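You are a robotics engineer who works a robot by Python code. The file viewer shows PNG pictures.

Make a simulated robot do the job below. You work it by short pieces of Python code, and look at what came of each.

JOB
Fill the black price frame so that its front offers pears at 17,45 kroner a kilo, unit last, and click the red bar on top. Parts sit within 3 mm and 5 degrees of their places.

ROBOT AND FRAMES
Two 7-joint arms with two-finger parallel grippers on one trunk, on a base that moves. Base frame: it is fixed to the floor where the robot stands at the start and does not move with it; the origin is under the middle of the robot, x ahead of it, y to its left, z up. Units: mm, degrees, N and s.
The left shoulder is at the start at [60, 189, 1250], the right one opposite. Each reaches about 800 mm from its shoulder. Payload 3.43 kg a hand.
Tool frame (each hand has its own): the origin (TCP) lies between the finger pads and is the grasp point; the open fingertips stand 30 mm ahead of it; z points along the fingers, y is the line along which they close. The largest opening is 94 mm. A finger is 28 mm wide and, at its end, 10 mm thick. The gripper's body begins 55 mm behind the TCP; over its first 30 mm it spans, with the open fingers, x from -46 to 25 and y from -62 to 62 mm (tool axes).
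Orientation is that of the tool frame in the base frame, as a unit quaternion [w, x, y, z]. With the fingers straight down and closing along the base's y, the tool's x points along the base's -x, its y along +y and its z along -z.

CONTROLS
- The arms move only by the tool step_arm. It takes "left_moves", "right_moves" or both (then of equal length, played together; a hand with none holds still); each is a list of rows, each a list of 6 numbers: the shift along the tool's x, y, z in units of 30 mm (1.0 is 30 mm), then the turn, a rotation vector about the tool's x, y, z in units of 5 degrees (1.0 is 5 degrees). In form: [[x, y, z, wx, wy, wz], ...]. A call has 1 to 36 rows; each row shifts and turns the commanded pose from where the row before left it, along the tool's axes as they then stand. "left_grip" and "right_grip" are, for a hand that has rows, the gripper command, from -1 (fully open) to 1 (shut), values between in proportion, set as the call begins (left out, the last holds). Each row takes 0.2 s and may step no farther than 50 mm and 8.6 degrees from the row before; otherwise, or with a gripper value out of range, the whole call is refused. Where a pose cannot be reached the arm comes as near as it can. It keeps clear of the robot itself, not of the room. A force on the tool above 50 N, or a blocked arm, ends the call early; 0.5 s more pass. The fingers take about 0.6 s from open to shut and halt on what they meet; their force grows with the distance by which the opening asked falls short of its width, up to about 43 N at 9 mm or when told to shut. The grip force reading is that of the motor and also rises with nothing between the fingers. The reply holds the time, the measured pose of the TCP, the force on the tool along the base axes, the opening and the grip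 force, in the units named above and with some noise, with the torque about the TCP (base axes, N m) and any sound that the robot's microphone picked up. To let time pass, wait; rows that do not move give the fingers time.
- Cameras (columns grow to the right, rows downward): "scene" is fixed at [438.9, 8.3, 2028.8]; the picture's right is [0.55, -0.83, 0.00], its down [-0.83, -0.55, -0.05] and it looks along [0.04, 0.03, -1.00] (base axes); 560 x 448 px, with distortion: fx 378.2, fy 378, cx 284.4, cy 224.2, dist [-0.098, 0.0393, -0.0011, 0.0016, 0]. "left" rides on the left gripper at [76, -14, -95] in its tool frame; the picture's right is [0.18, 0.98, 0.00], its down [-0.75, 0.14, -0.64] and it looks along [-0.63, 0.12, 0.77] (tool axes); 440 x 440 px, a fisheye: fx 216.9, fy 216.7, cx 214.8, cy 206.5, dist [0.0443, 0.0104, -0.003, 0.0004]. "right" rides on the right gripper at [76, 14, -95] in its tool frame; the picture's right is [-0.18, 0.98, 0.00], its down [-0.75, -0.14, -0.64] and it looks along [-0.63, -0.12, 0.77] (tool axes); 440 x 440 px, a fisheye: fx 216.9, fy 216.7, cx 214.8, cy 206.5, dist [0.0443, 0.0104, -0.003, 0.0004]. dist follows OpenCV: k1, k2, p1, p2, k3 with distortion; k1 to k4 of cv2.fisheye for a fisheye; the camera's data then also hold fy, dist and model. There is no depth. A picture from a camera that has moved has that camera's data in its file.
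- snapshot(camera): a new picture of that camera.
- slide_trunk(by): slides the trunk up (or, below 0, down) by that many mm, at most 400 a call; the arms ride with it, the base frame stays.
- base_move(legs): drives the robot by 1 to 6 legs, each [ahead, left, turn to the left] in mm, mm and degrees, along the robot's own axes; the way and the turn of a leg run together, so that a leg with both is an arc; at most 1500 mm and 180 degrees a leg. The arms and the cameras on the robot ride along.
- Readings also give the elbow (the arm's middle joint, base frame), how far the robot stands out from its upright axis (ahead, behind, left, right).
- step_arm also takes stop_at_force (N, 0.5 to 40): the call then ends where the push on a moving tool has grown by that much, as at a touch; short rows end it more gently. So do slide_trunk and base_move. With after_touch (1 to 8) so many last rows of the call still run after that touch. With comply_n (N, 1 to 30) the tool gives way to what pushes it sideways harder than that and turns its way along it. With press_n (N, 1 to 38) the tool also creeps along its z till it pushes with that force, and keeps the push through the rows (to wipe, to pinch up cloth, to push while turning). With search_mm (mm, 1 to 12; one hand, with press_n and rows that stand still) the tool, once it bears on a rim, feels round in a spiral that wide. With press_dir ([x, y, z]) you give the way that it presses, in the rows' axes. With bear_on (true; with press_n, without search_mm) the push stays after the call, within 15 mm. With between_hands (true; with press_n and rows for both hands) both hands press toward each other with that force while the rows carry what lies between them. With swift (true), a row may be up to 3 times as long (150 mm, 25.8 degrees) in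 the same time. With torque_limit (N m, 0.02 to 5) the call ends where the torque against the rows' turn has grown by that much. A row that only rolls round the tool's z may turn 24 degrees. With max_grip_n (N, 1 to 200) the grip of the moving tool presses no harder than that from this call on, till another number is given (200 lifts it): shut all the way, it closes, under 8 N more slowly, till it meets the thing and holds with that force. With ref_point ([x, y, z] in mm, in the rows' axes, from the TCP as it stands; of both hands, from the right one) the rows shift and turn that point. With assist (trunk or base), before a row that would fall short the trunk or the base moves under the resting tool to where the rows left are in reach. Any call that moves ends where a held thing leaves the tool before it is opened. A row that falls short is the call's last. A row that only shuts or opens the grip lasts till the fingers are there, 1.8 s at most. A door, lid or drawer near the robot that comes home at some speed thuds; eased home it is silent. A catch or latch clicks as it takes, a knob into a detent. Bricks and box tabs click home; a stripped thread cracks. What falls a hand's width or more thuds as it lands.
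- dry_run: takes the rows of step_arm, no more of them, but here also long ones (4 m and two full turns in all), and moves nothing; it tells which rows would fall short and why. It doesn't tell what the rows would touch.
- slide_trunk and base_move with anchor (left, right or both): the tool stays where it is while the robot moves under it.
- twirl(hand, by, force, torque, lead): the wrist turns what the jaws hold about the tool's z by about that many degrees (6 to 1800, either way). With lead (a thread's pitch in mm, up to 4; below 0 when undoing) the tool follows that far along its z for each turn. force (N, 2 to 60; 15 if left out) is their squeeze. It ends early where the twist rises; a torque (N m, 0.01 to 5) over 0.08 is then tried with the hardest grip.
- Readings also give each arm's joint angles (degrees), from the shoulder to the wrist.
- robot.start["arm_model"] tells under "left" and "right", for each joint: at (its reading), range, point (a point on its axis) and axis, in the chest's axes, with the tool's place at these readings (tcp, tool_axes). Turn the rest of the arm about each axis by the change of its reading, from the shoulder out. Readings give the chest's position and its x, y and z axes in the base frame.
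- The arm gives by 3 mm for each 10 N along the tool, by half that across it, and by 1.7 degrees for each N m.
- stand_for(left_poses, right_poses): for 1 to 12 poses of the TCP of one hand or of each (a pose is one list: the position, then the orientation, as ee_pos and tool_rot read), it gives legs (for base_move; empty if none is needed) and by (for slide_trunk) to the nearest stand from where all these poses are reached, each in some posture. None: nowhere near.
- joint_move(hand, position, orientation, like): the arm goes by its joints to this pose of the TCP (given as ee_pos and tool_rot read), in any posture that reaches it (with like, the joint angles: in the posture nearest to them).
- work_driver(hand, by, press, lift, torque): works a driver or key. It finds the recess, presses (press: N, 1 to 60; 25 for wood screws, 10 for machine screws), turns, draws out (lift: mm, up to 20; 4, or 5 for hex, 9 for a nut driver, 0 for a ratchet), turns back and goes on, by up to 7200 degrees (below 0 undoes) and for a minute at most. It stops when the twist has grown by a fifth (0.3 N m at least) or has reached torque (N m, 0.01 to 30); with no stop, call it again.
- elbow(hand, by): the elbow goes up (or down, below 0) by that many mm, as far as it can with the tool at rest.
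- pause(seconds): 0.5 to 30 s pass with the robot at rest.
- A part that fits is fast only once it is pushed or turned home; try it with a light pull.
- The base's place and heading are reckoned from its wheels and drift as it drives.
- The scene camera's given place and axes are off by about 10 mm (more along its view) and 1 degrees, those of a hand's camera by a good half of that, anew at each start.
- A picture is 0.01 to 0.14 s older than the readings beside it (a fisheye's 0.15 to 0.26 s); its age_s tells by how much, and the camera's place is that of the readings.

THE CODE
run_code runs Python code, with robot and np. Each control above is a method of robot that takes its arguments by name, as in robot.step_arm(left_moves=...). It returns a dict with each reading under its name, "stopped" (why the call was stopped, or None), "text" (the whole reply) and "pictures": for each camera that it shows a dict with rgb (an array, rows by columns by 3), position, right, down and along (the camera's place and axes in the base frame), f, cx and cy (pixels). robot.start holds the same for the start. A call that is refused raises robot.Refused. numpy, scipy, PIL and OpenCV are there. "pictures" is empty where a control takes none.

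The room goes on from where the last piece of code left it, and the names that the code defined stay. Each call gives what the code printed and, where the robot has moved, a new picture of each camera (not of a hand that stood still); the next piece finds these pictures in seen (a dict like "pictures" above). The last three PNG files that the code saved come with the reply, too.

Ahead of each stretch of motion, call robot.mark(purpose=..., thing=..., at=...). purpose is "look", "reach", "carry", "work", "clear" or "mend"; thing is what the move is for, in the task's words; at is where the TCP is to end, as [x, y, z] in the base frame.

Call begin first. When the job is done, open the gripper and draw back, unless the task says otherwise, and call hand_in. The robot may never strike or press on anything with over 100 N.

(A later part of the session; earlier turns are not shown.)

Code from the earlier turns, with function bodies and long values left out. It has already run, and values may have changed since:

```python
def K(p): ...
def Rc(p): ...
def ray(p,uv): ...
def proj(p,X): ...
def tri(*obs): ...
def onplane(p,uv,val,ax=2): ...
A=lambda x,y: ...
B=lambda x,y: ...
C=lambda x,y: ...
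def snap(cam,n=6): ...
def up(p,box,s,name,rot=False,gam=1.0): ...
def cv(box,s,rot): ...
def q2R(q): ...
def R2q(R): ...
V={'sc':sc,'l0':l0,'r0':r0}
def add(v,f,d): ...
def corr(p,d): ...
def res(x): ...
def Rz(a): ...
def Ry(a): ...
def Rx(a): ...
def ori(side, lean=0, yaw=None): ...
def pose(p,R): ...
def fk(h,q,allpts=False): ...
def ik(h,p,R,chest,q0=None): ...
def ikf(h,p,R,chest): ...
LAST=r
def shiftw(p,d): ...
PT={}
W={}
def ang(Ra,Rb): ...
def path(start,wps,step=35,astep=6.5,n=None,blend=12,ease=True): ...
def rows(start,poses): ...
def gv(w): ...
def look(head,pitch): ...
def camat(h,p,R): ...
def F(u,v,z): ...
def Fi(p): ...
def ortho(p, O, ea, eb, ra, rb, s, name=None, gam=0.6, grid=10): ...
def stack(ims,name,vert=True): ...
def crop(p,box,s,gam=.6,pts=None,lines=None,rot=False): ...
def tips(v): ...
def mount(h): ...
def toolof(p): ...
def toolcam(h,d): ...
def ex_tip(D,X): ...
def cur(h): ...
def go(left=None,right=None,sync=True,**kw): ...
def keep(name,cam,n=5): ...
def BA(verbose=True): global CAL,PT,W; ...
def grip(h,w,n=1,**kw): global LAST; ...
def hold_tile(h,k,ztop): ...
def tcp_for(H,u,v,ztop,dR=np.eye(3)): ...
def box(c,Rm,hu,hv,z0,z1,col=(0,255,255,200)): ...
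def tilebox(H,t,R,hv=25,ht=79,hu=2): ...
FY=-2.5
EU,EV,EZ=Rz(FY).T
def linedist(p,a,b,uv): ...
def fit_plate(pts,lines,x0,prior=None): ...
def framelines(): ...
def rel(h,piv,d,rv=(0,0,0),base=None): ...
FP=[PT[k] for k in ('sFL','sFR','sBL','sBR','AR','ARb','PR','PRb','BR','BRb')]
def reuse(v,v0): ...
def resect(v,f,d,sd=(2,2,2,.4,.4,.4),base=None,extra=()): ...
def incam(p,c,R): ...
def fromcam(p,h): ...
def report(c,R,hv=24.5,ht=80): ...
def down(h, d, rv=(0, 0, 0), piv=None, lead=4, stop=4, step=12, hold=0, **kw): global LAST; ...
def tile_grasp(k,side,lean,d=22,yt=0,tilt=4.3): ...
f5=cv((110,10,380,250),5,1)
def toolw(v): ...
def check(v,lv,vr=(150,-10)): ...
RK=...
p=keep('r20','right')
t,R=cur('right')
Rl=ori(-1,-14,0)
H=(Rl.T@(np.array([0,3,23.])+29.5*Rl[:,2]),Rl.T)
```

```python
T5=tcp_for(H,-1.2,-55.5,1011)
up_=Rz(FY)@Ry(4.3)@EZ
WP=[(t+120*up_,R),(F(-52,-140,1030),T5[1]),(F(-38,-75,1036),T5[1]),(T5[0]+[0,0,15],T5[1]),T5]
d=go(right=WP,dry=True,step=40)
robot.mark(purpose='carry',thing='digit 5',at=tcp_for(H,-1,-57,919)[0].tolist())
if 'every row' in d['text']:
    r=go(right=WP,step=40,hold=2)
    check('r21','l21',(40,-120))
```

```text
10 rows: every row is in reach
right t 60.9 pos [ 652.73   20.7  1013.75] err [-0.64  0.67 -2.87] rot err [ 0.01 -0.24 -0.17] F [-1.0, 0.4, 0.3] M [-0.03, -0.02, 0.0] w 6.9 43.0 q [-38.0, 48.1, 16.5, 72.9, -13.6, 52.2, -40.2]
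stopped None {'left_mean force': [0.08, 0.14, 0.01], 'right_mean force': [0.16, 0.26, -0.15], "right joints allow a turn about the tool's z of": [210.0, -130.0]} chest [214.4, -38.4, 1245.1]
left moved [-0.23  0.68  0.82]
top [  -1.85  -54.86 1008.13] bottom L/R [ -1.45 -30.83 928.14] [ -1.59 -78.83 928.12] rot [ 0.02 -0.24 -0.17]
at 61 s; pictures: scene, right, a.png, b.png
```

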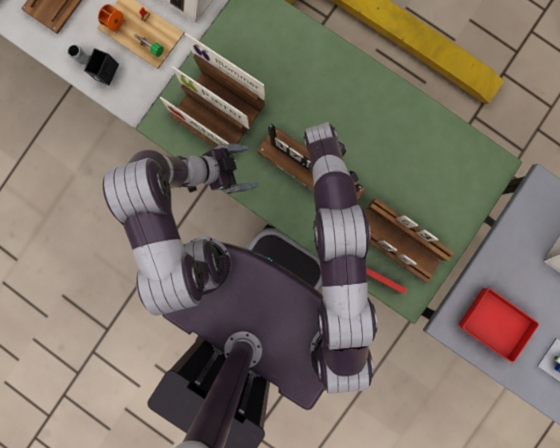

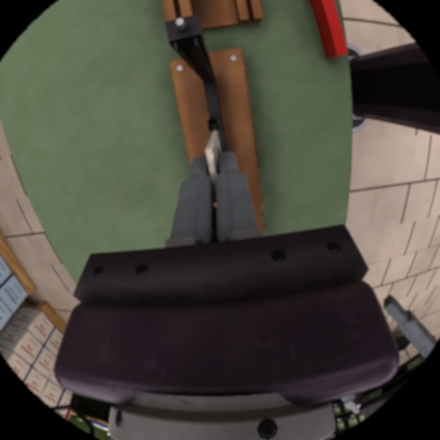

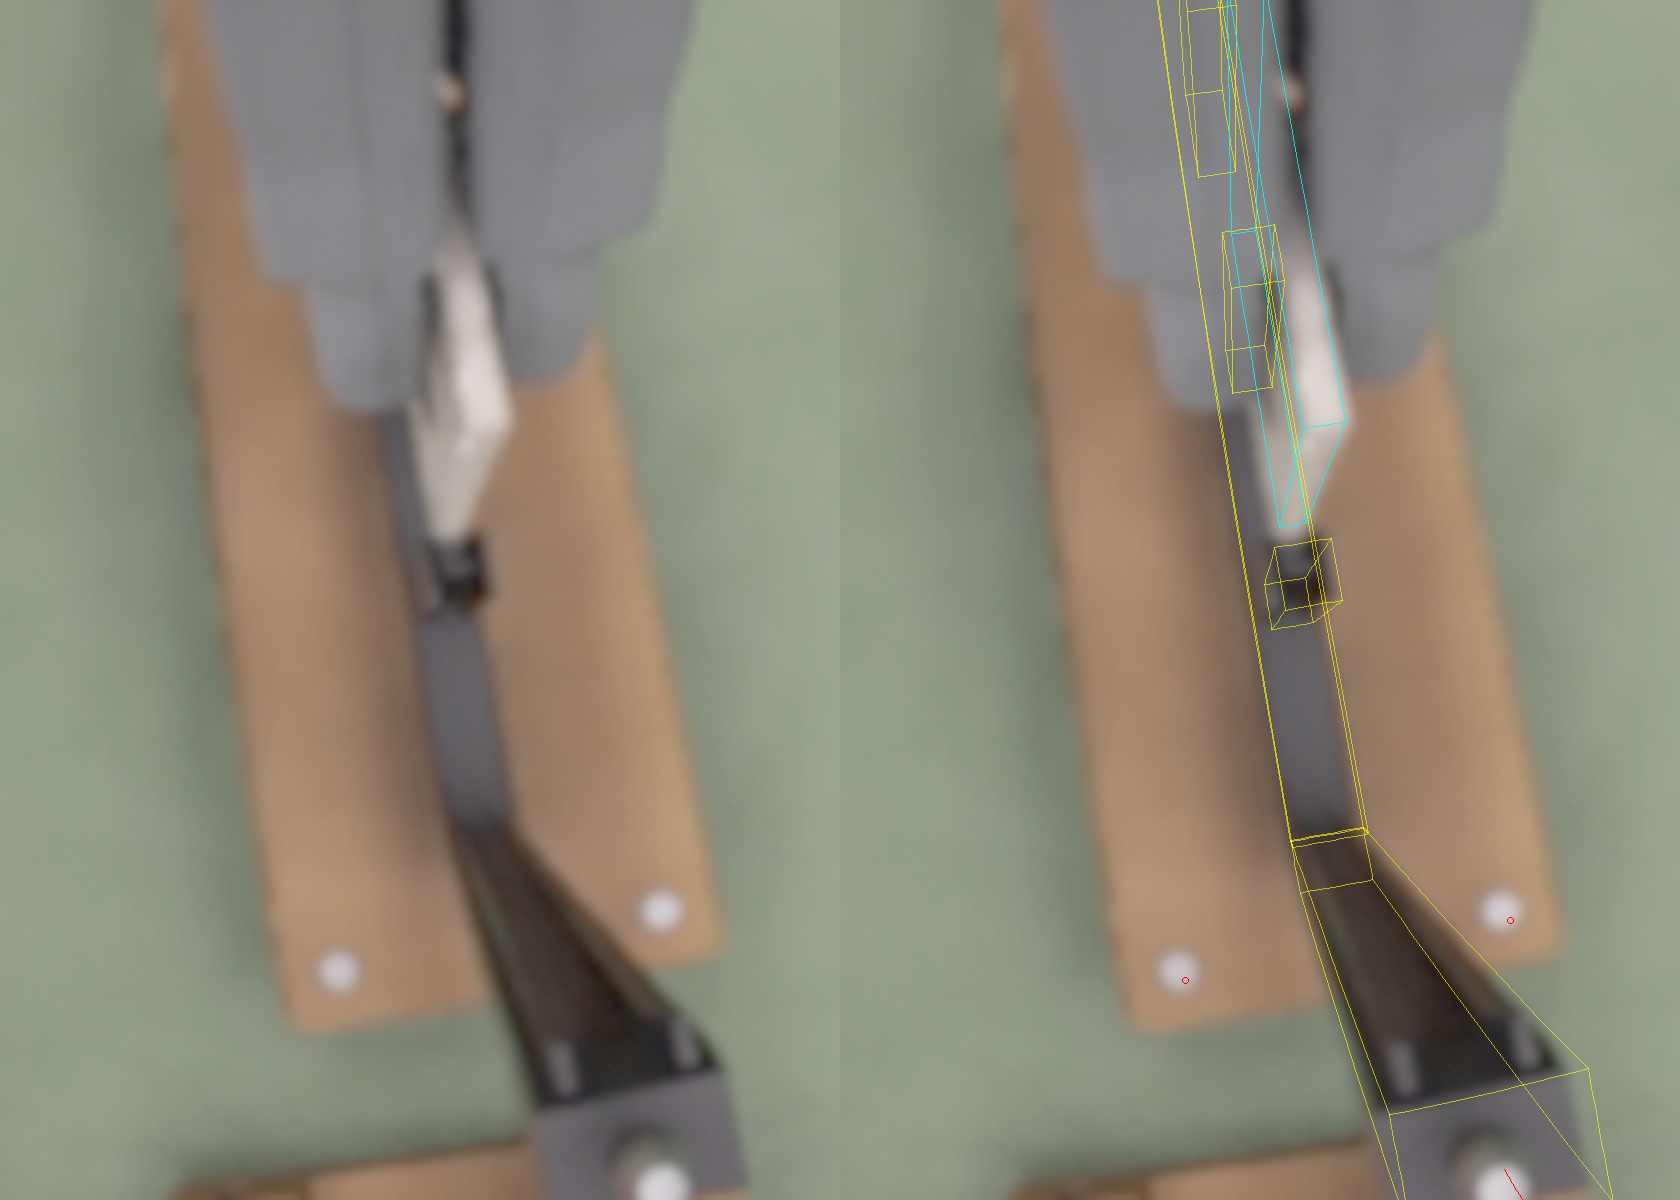

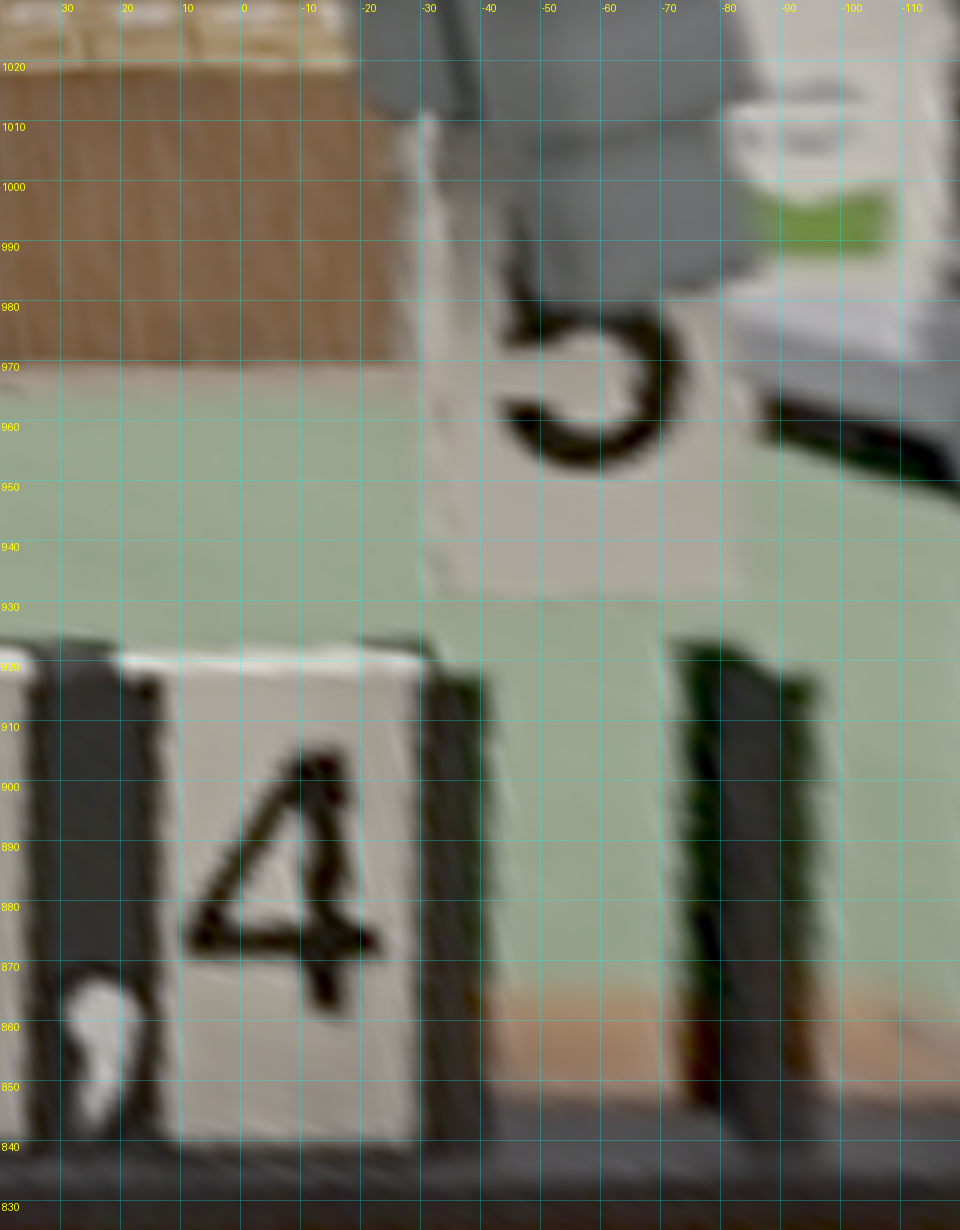

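```python
r=down('right',[0.6,-1.2,-89.5],lead=5,stop=9,hold=1)
check('r22','l22',(40,-120))
```

```text
t 64.9 moved [  2.42  -2.99 -88.66] err [ 1.82 -1.79  0.84] tcp [  0.56 -53.71 925.09] F [-0.5, -6.2, 1.6] M [0.02, -0.02, -0.01] w 6.9 stopped None {}
left moved [ 0.79 -1.06  1.2 ]
top [  0.54 -57.86 919.47] bottom L/R [  0.56 -33.97 839.43] [  0.37 -81.97 839.5 ] rot [-0.08  0.05 -0.23]
at 65 s; pictures: scene, right, a.png, b.png
```

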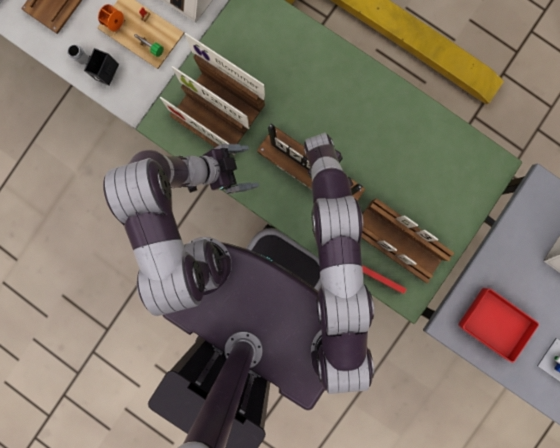

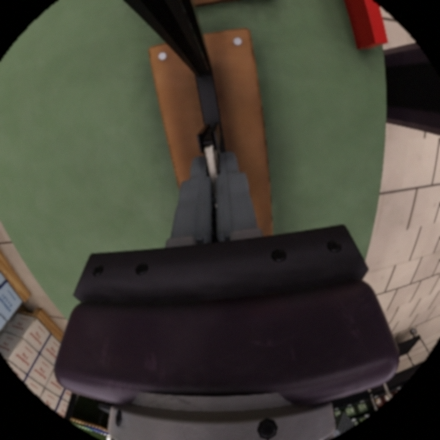

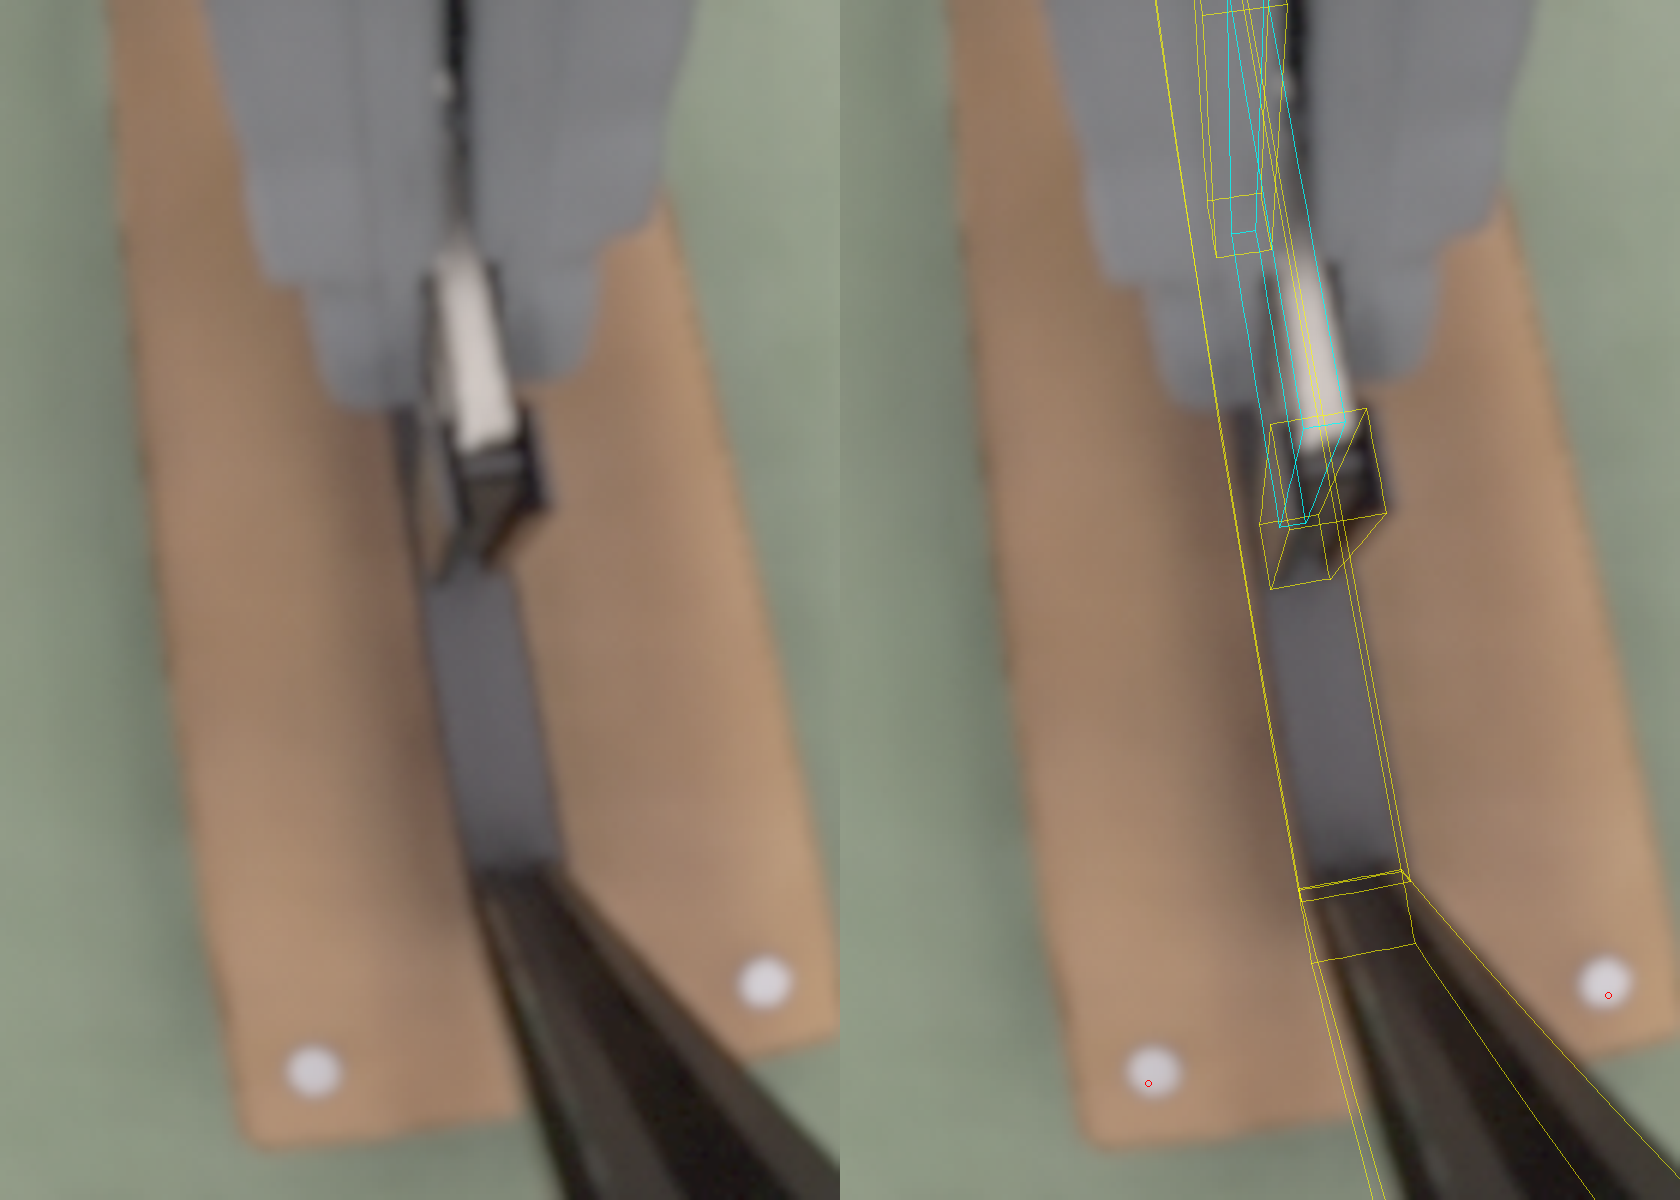

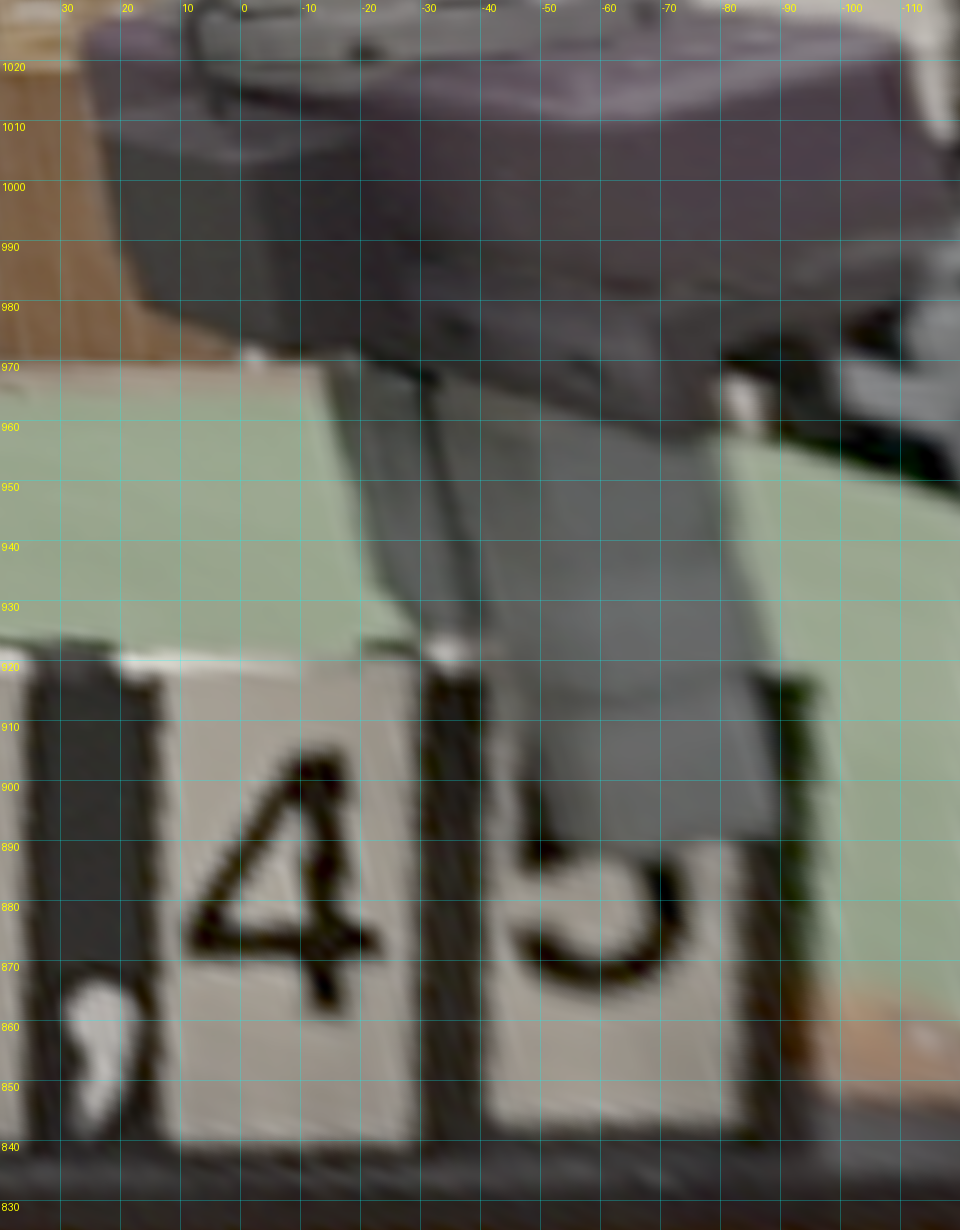

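```python
Rl=ori(-1,-18,0); HK=(Rl.T@(np.array([0,4,21.])+29.5*Rl[:,2]),Rl.T)
GK=tile_grasp('k',-1,-18,21,-4)
TK=tcp_for(HK,-0.5,-110,1122)
ch=np.array(LAST['chest position']); print(ch,LAST['trunk travel left (down, up)'])
print('ref',ikf('right',*T5,ch))
for dz in (0,60,100,130):
    print(dz,[(q.round(0).tolist(),round(e)) for q,e in (ikf('right',p_,R_,ch+[0,0,dz]) for p_,R_ in (GK,TK,tcp_for(HK,0,-110,925)))])
```

```text
[ 214.3  -40.4 1245.1] [-818.0, 172.0]
ref (array([-37.94,  61.62, -12.28,  90.11, -13.72,  50.56, -39.91]), np.float64(0.0029241656637971486))
0 [([-5.0, 66.0, -12.0, 107.0, -36.0, 31.0, -51.0], 0), ([-34.0, 46.0, -12.0, 96.0, -16.0, 62.0, -44.0], 0), ([-34.0, 71.0, -12.0, 93.0, -22.0, 41.0, -35.0], 0)]
60 [([-5.0, 76.0, -12.0, 101.0, -40.0, 27.0, -45.0], 0), ([-34.0, 52.0, -12.0, 98.0, -18.0, 54.0, -41.0], 0), ([-34.0, 81.0, -12.0, 87.0, -24.0, 38.0, -33.0], 0)]
100 [([-5.0, 83.0, -12.0, 96.0, -42.0, 26.0, -43.0], 0), ([-34.0, 57.0, -12.0, 98.0, -19.0, 50.0, -39.0], 0), ([-34.0, 87.0, -12.0, 81.0, -24.0, 37.0, -32.0], 0)]
130 [([-5.0, 88.0, -12.0, 92.0, -43.0, 26.0, -42.0], 0), ([-34.0, 61.0, -12.0, 97.0, -20.0, 46.0, -38.0], 0), ([-34.0, 93.0, -12.0, 76.0, -24.0, 37.0, -32.0], 0)]
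at 65 s; pictures: none, as the robot has not moved
```

```python
robot.mark(purpose='clear',thing='digit 5',at=F(0,-54,1035).tolist())
grip('right',34)
r=robot.slide_trunk(by=110); LAST={**LAST,**{k:v for k,v in r.items() if k!='pictures'}}
t,R=cur('right'); print(r['clock'],r['stopped'],Fi(t),r['chest position'])
robot.mark(purpose='reach',thing='unit tile pr. kg',at=GK[0].tolist())
GKa=(GK[0]+Rz(FY)@np.array([0,1.5,-4]),GK[1])
WP=[(F(8,-85,1090),ori(-1,-14)),(F(25,-215,1090),ori(-1,-16)),(GKa[0]+90*up_,GK[1]),GKa]
d=go(right=WP,dry=True,step=40)
if 'every row' in d['text'] and t[2]>1020:
    r=go(right=WP,step=40,hold=2)
    p=keep('r23','right'); q=keep('l23','left')
    crop(p,(110,10,380,250),5,.8,pts=RK+tips('r23'),rot=True).save('a.png')
    crop(q,(90,0,370,240),5,.6,pts=FP+[PT['sFR'],PT['sBR'],PT['pinL'],PT['pinR']],rot=True).save('b.png')
```

```text
t 66.5 w 33.8 0.0 F [-0.5, 0.6, -0.6] M [0.0, 0.04, 0.0] None {'left_mean force': [-0.22, 0.04, -0.23], 'right_mean force': [-0.19, -0.66, -0.16]}
68.4 None [   1.87  -52.72 1034.26] [214.9, -38.8, 1354.8]
12 rows: every row is in reach
right t 72.0 pos [ 665.92 -256.53  937.35] err [-3.09 -2.17  4.46] rot err [ 0.03  0.06 -0.35] F [-0.1, 0.9, 0.1] M [-0.02, 0.0, -0.04] w 33.8 0.0 q [-4.9, 64.9, 28.4, 69.7, -37.8, 29.1, -47.9]
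stopped None {'left_mean force': [-0.12, 0.07, -0.15], 'right_mean force': [0.15, 0.09, -0.32], "right joints allow a turn about the tool's z of": [230.0, -130.0]} chest [213.9, -40.2, 1356.1]
at 72 s; pictures: scene, right, left, a.png, b.png
```

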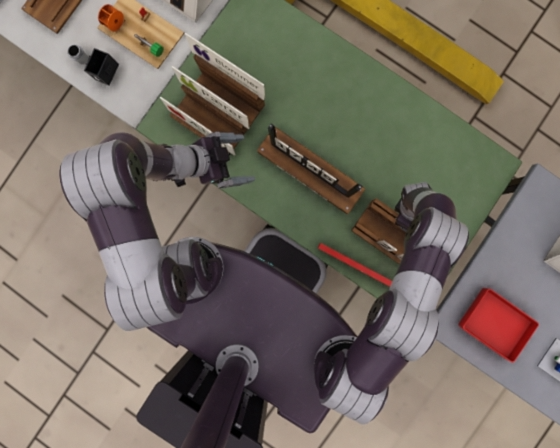

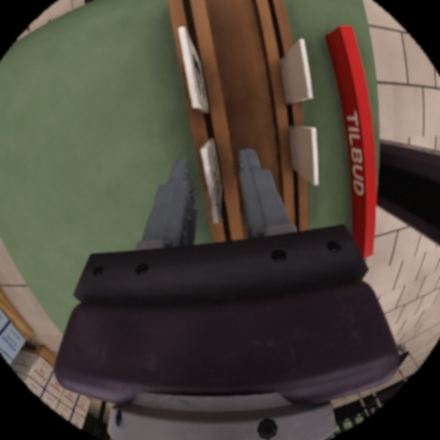

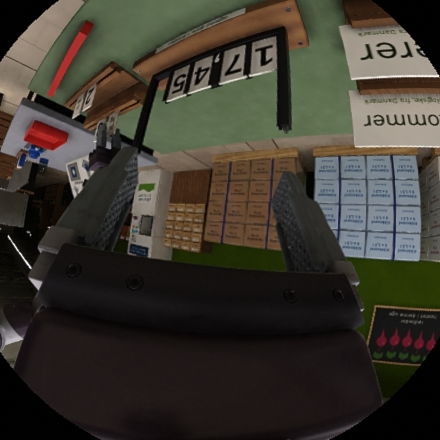

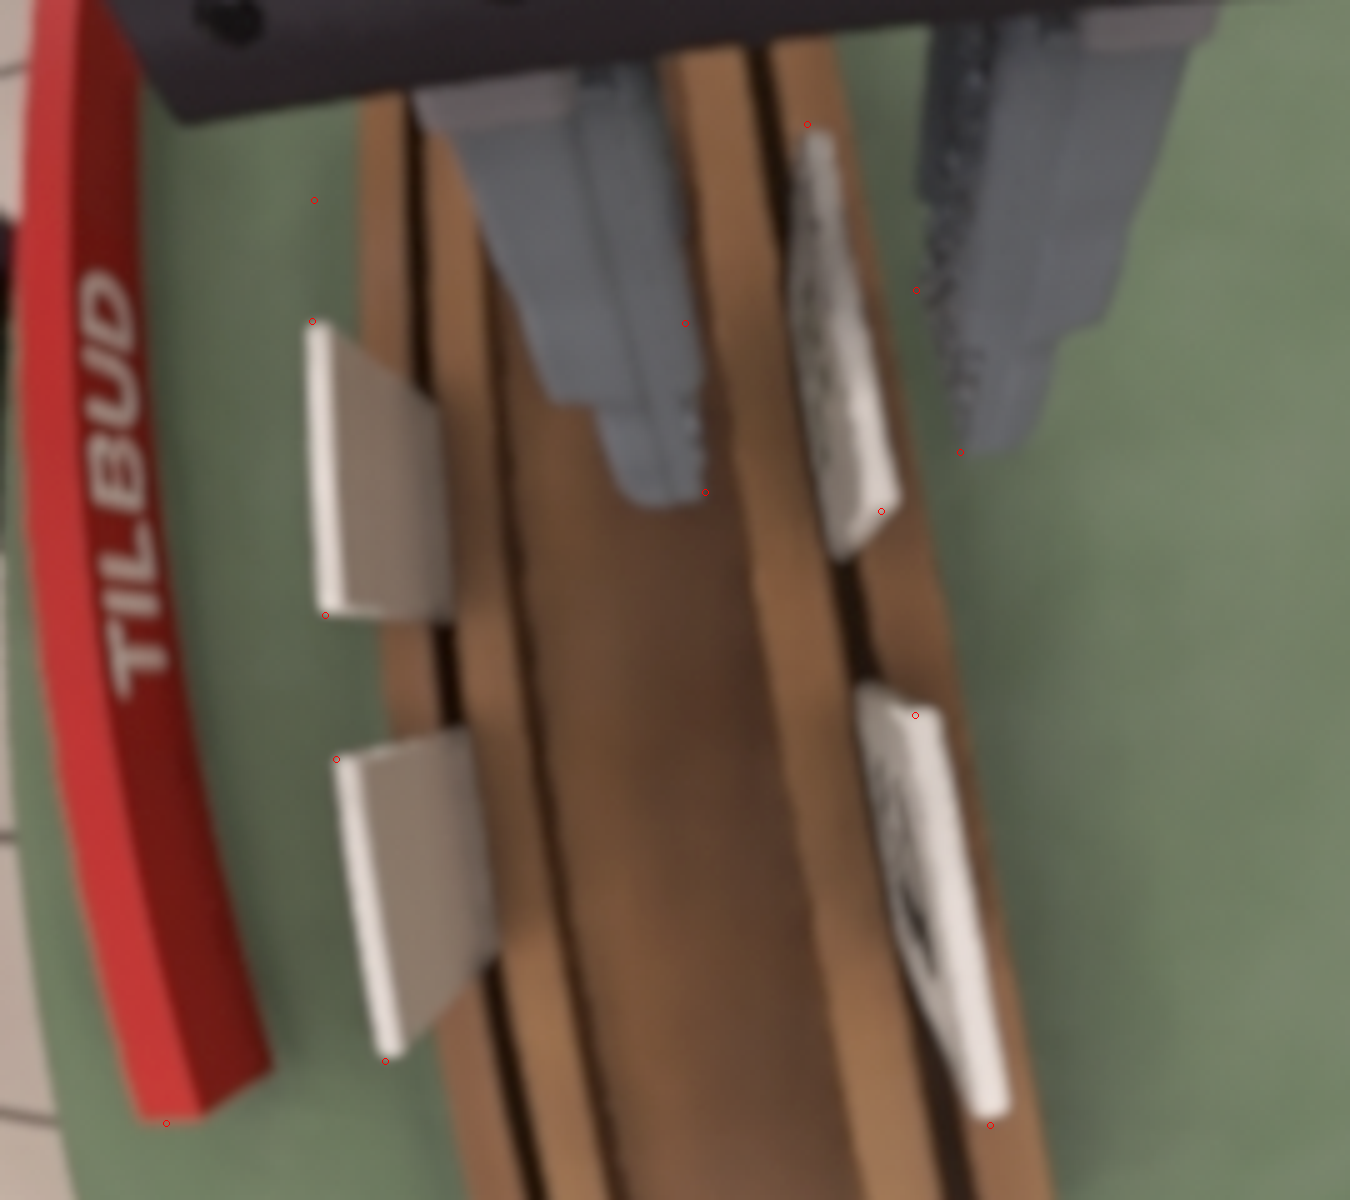

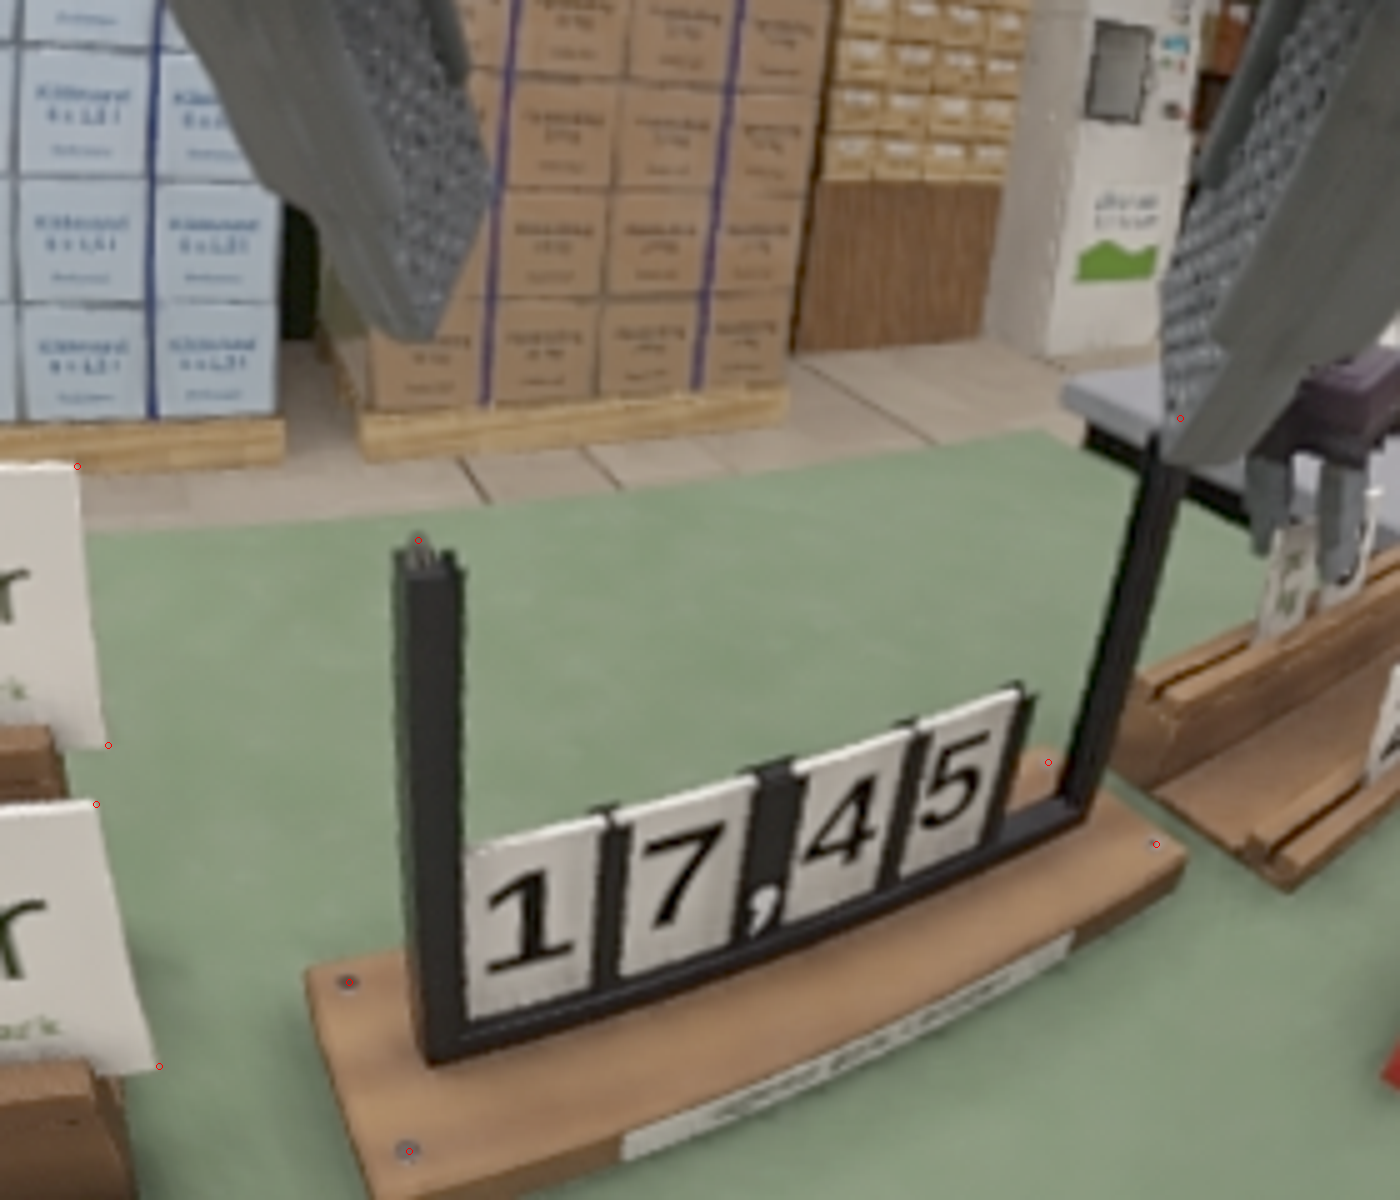

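```python
p=resect('r23',f5,{'kL':(819,131),'kR':(884,505),'3L':(920,708),'3R':(992,1116),'2L':(318,324),'2R':(331,613),'sL':(345,757),'sR':(391,1058),'barR':(171,1119)})
t,R=toolw('r23'); c=(PT['kL']+PT['kR'])/2; a=R.T@(c-t); print('tile top in tool',a,HK[0])
dd=(R@(a-HK[0]))@Rz(FY); print(dd)
r=down('right',dd,lead=0,stop=0)
grip('right',0)
H=HK
p=keep('r24','right'); t,R=cur('right')
stack([crop(p,(185,90,245,220),9,.7,rot=True),crop(p,(185,90,245,220),9,.7,rot=True,lines=tilebox(H,t,R,24,80))],'b.png',False)
TK=tcp_for(H,-0.5,-109.5,1116)
WP=[(t+60*up_,R),(F(20,-230,1128),TK[1]),(F(5,-125,1140),TK[1]),(TK[0]+[0,0,14],TK[1]),TK]
d=go(right=WP,dry=True,step=40)
for p_,R_ in path(cur('right'),WP,40): print(Fi(p_).round(0))
```

```text
r23 resect [ 0.79 -0.19 -2.18 -0.22 -0.08 -0.09] world shift [-0.89 -0.84  1.98] res [ 1.2  0.5 -0.3 -0.8  0.2 -0.4 -0.2  0.2 -0.4  0.3 -0.4 -0.1  0.2  0.2 -0.   0.3  0.1 -0.5]
tile top in tool [ 0.83 -3.81 10.11] [2.69 0.   8.29]
[ 3.64  1.2  -2.57]
t 72.7 moved [ 3.11  1.84 -4.51] err [-0.53  0.64 -1.94] tcp [  26.52 -325.28  932.84] F [-0.4, 0.2, -0.3] M [-0.01, 0.01, 0.0] w 33.8 stopped None {}
t 73.2 w 7.1 42.8 F [0.0, -0.1, 0.1] M [0.0, 0.01, -0.02] None {'left_mean force': [0.29, 0.47, 0.27], 'right_mean force': [0.16, -0.55, 0.38]}
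11 rows: every row is in reach
[  28. -325.  951.]
[  31. -324.  988.]
[  29. -307. 1019.]
[  27. -286. 1049.]
[  24. -265. 1079.]
[  22. -243. 1109.]
[  18. -216. 1129.]
[  13. -181. 1134.]
[   8. -144. 1138.]
[   1. -111. 1135.]
[  -0. -104. 1123.]
at 73 s; pictures: scene, right, b.png
```

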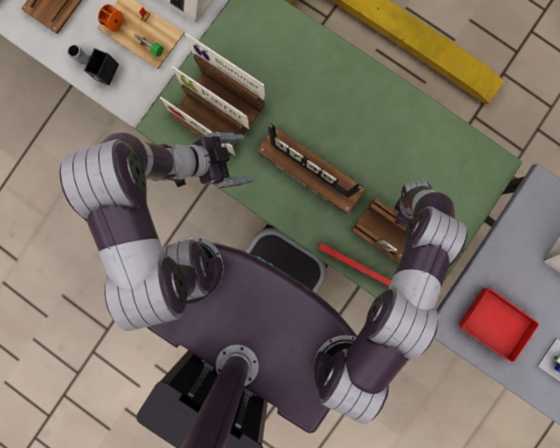

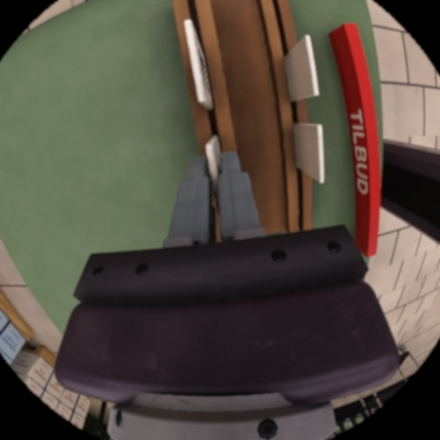

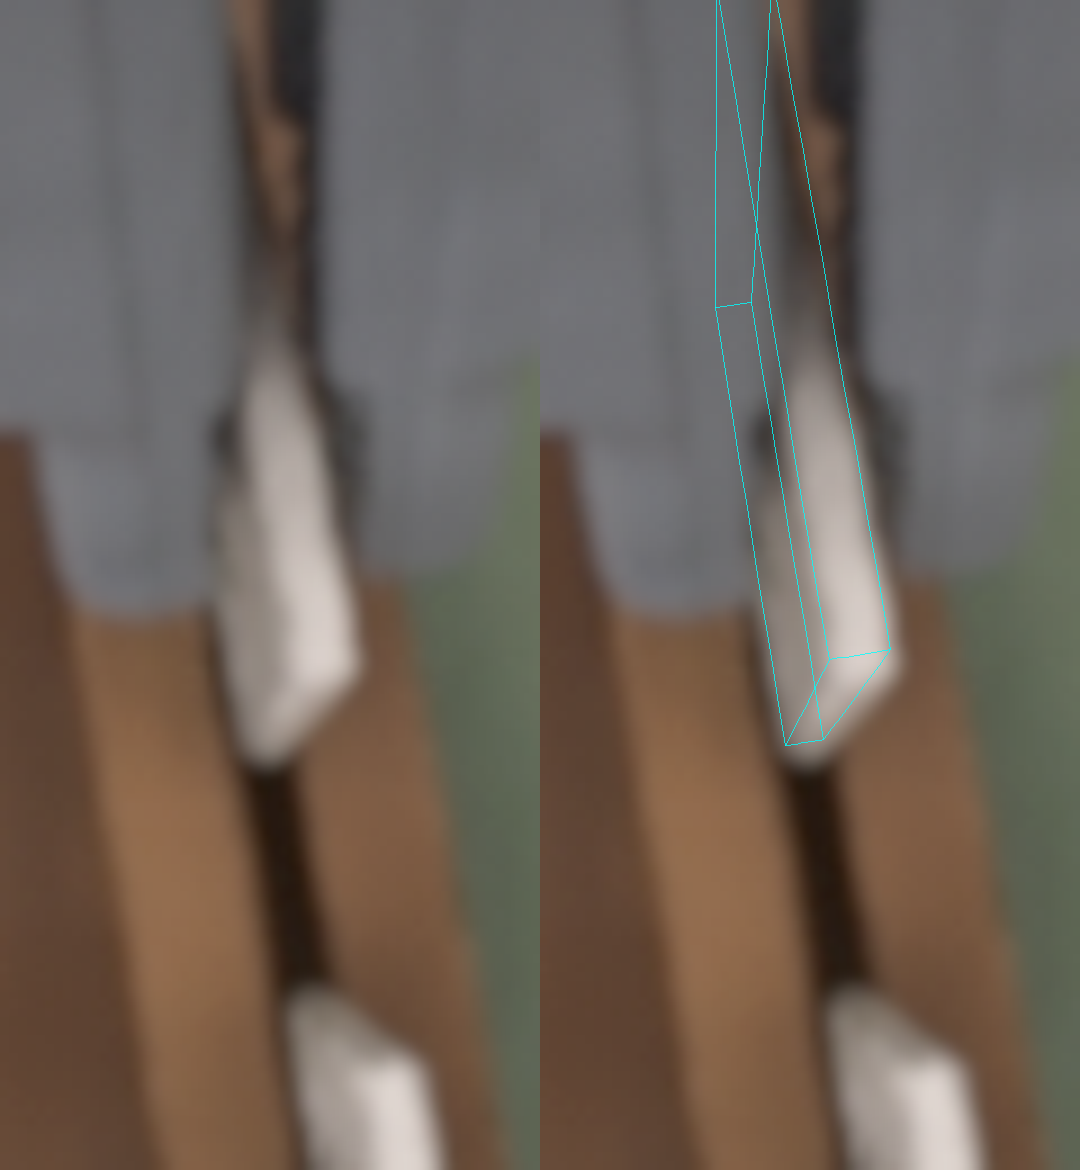

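```python
robot.mark(purpose='carry',thing='unit tile pr. kg',at=tcp_for(H,0,-110,925)[0].tolist())
resect('l23',cv((90,0,370,240),5,1),{'sBL':(347,982),'sFL':(407,1150),'sFR':(1153,843),'pinL':(418,539),'BR':(75,466),'BRb':(105,747),'PR':(94,804),'PRb':(156,1069),'comma':(763,908)})
W['l5old']=W['l5']; LREF='l23'
def check(v,lv,vr=(150,-10),zr=(1130,825),s=4):
    p=keep(v,'right'); q=keep(lv,'left'); W[lv]=reuse(lv,LREF)
    t,R=V[v]['tcp'],V[v]['R']
    stack([crop(p,(160,70,270,200),8,.5,rot=True),crop(p,(160,70,270,200),8,.5,lines=framelines()+tilebox(H,t,R,24,80),pts=FP,rot=True)],'a.png',False)
    ortho(W[lv],F(0,0,0),EV,EZ,vr,zr,s,'b.png',.5)
    report(t+R@H[0],R@H[1],24)
r=go(right=WP,step=40,hold=2)
check('r25','l25',(0,-170))
```

```text
l23 resect [ 1.06 -0.61 -0.08 -0.05 -0.27 -0.05] world shift [ 0.37  0.92 -0.71] res [ 0.1 -0.2 -0.1 -0.4 -0.1 -0.2  0.2 -0.1  0.1  0.   0.   0.2 -0.1 -0.1 -0.2  0.4  0.1  0.3]
right t 75.9 pos [ 651.8   -34.91 1118.39] err [ 0.06 -1.94 -4.67] rot err [ 0.26 -0.03  0.31] F [-0.6, -0.5, -0.5] M [0.01, -0.02, 0.0] w 7.1 43.2 q [-34.0, 43.7, 20.5, 78.3, -18.9, 49.5, -40.1]
stopped None {'left_mean force': [0.19, -0.36, -0.02], 'right_mean force': [0.32, 0.4, -0.66], "right joints allow a turn about the tool's z of": [210.0, -130.0]} chest [213.9, -39.7, 1356.1]
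top [  -0.33 -111.41 1111.31] bottom L/R [  -0.43  -87.04 1031.42] [  -0.17 -135.04 1031.2 ] rot [ 0.26 -0.02  0.31]
at 76 s; pictures: scene, right, a.png, b.png
```

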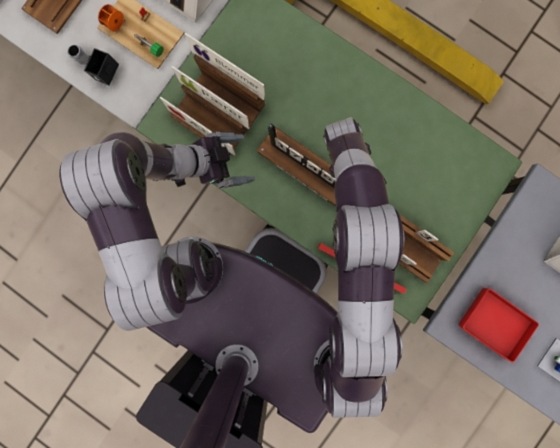

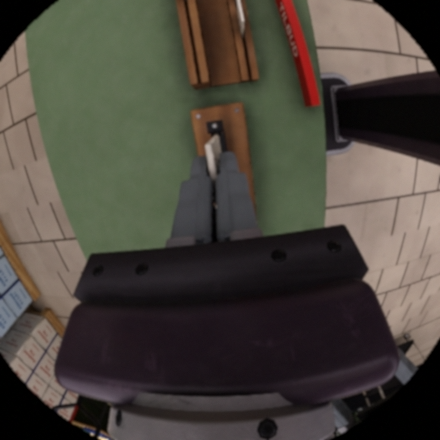

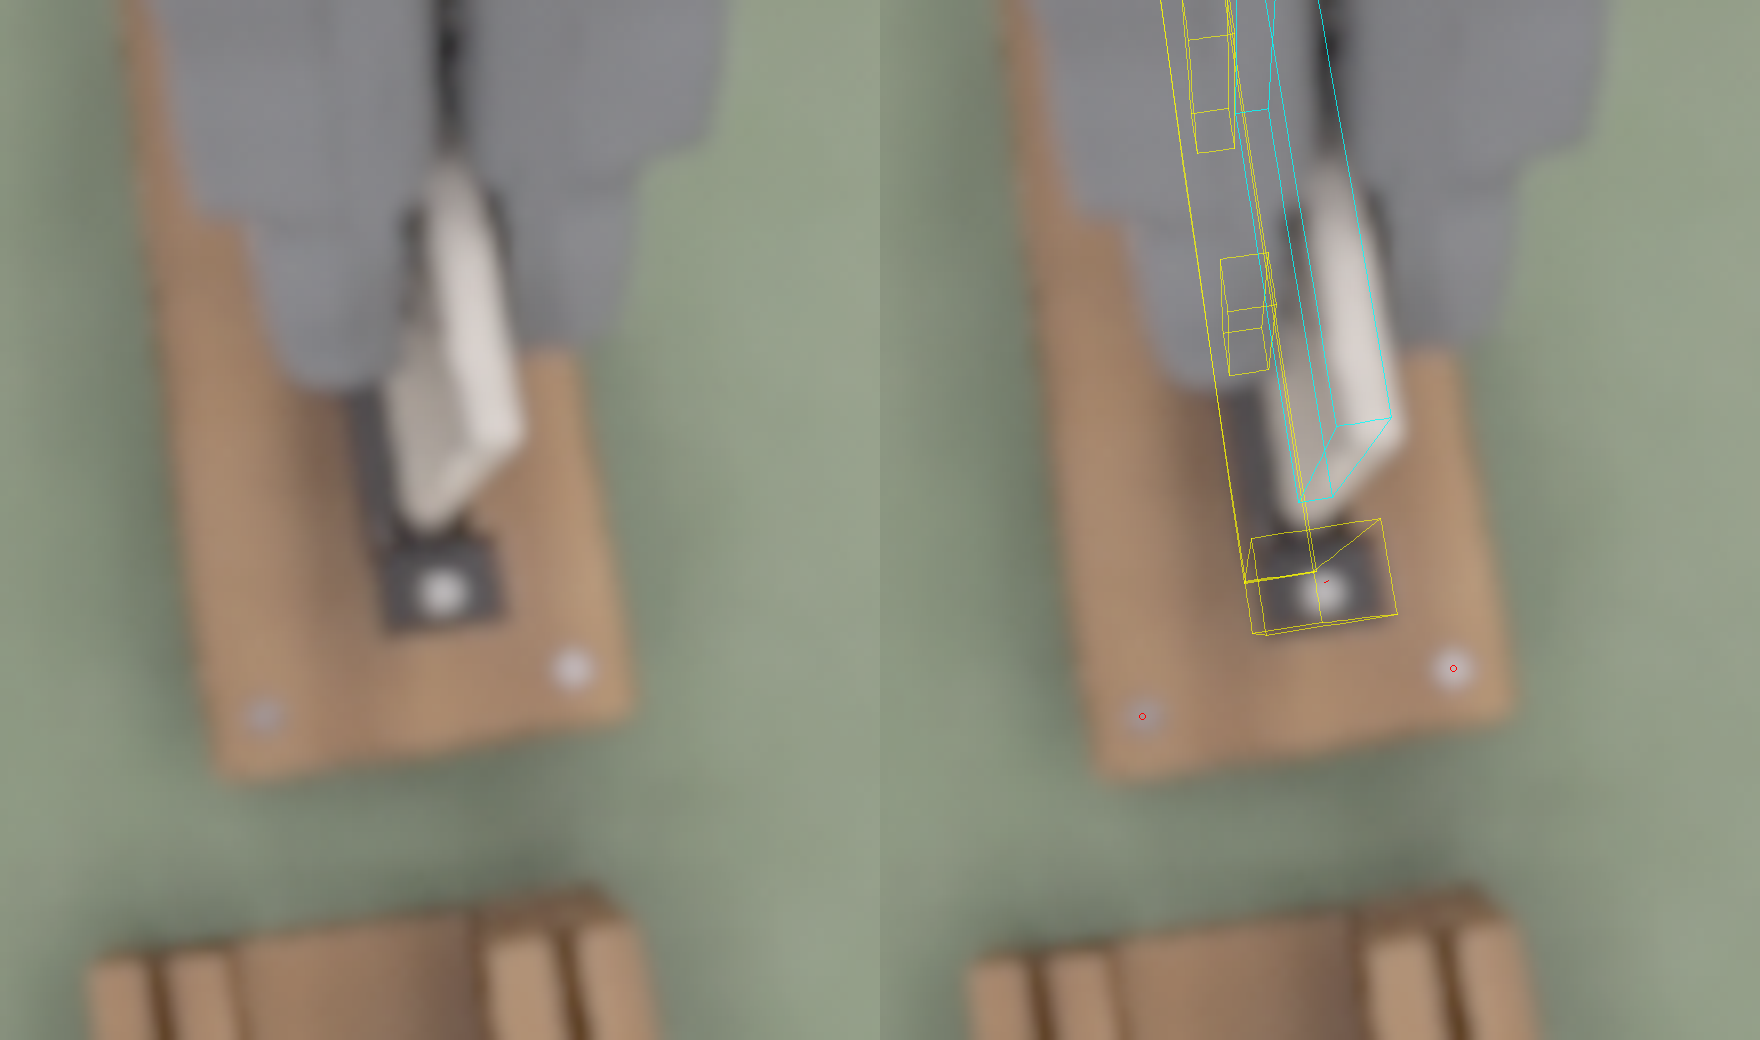

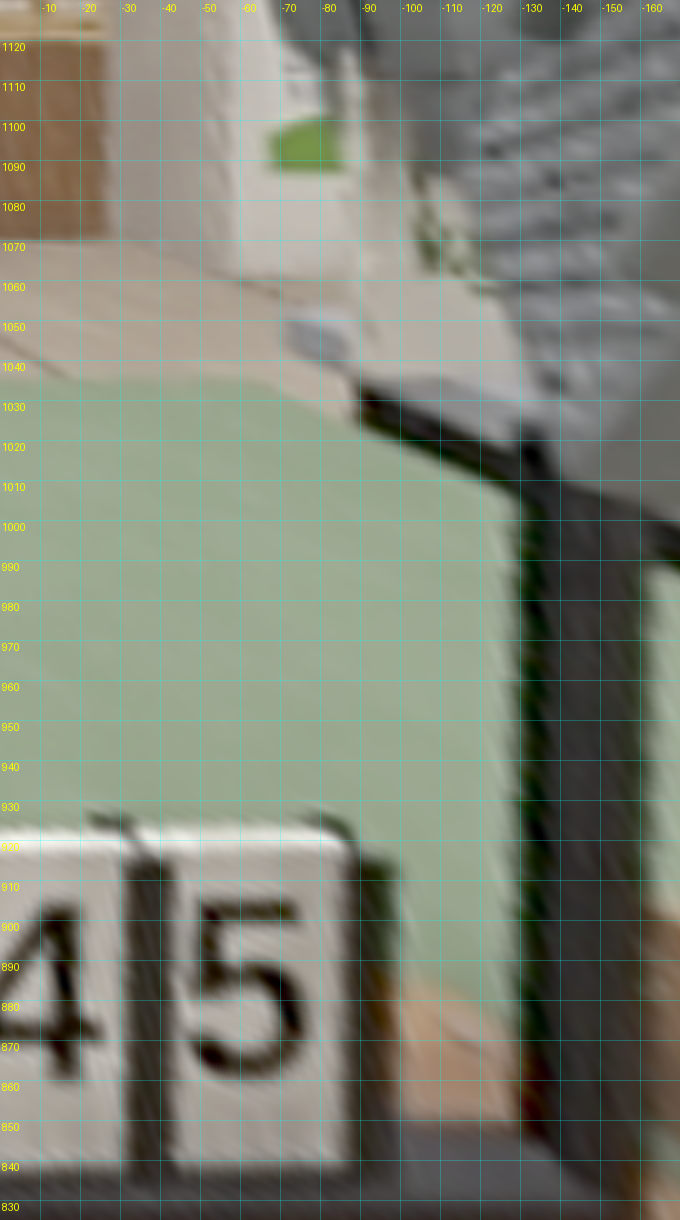

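```python
r=down('right',[1.0,0.2,-186],rv=(-0.2,0,-0.3),piv=F(0,-135,1032),lead=6,stop=8,step=15,hold=2)
check('r26','l26',(0,-170))
```

```text
t 81.5 moved [   1.73    4.8  -115.11] err [ 0.58  4.29 70.99] tcp [   1.37 -101.53 1003.28] F [0.3, -0.2, 0.8] M [0.01, -0.03, -0.01] w 7.1 stopped stopped in row 9 (right hand): the force on the tool changed by as much as was asked; the commanded pose now lies on the row's line, as far along as the tool got {'stopped in row 9 (right hand)': "the force on the tool changed by as much as was asked; the commanded pose now lies on the row's line, as far along as the tool got"}
top [   1.36 -106.61  996.2 ] bottom L/R [  1.52 -82.27 916.31] [   1.35 -130.27  916.1 ] rot [ 0.25 -0.05 -0.21]
at 82 s; pictures: scene, right, a.png, b.png
```

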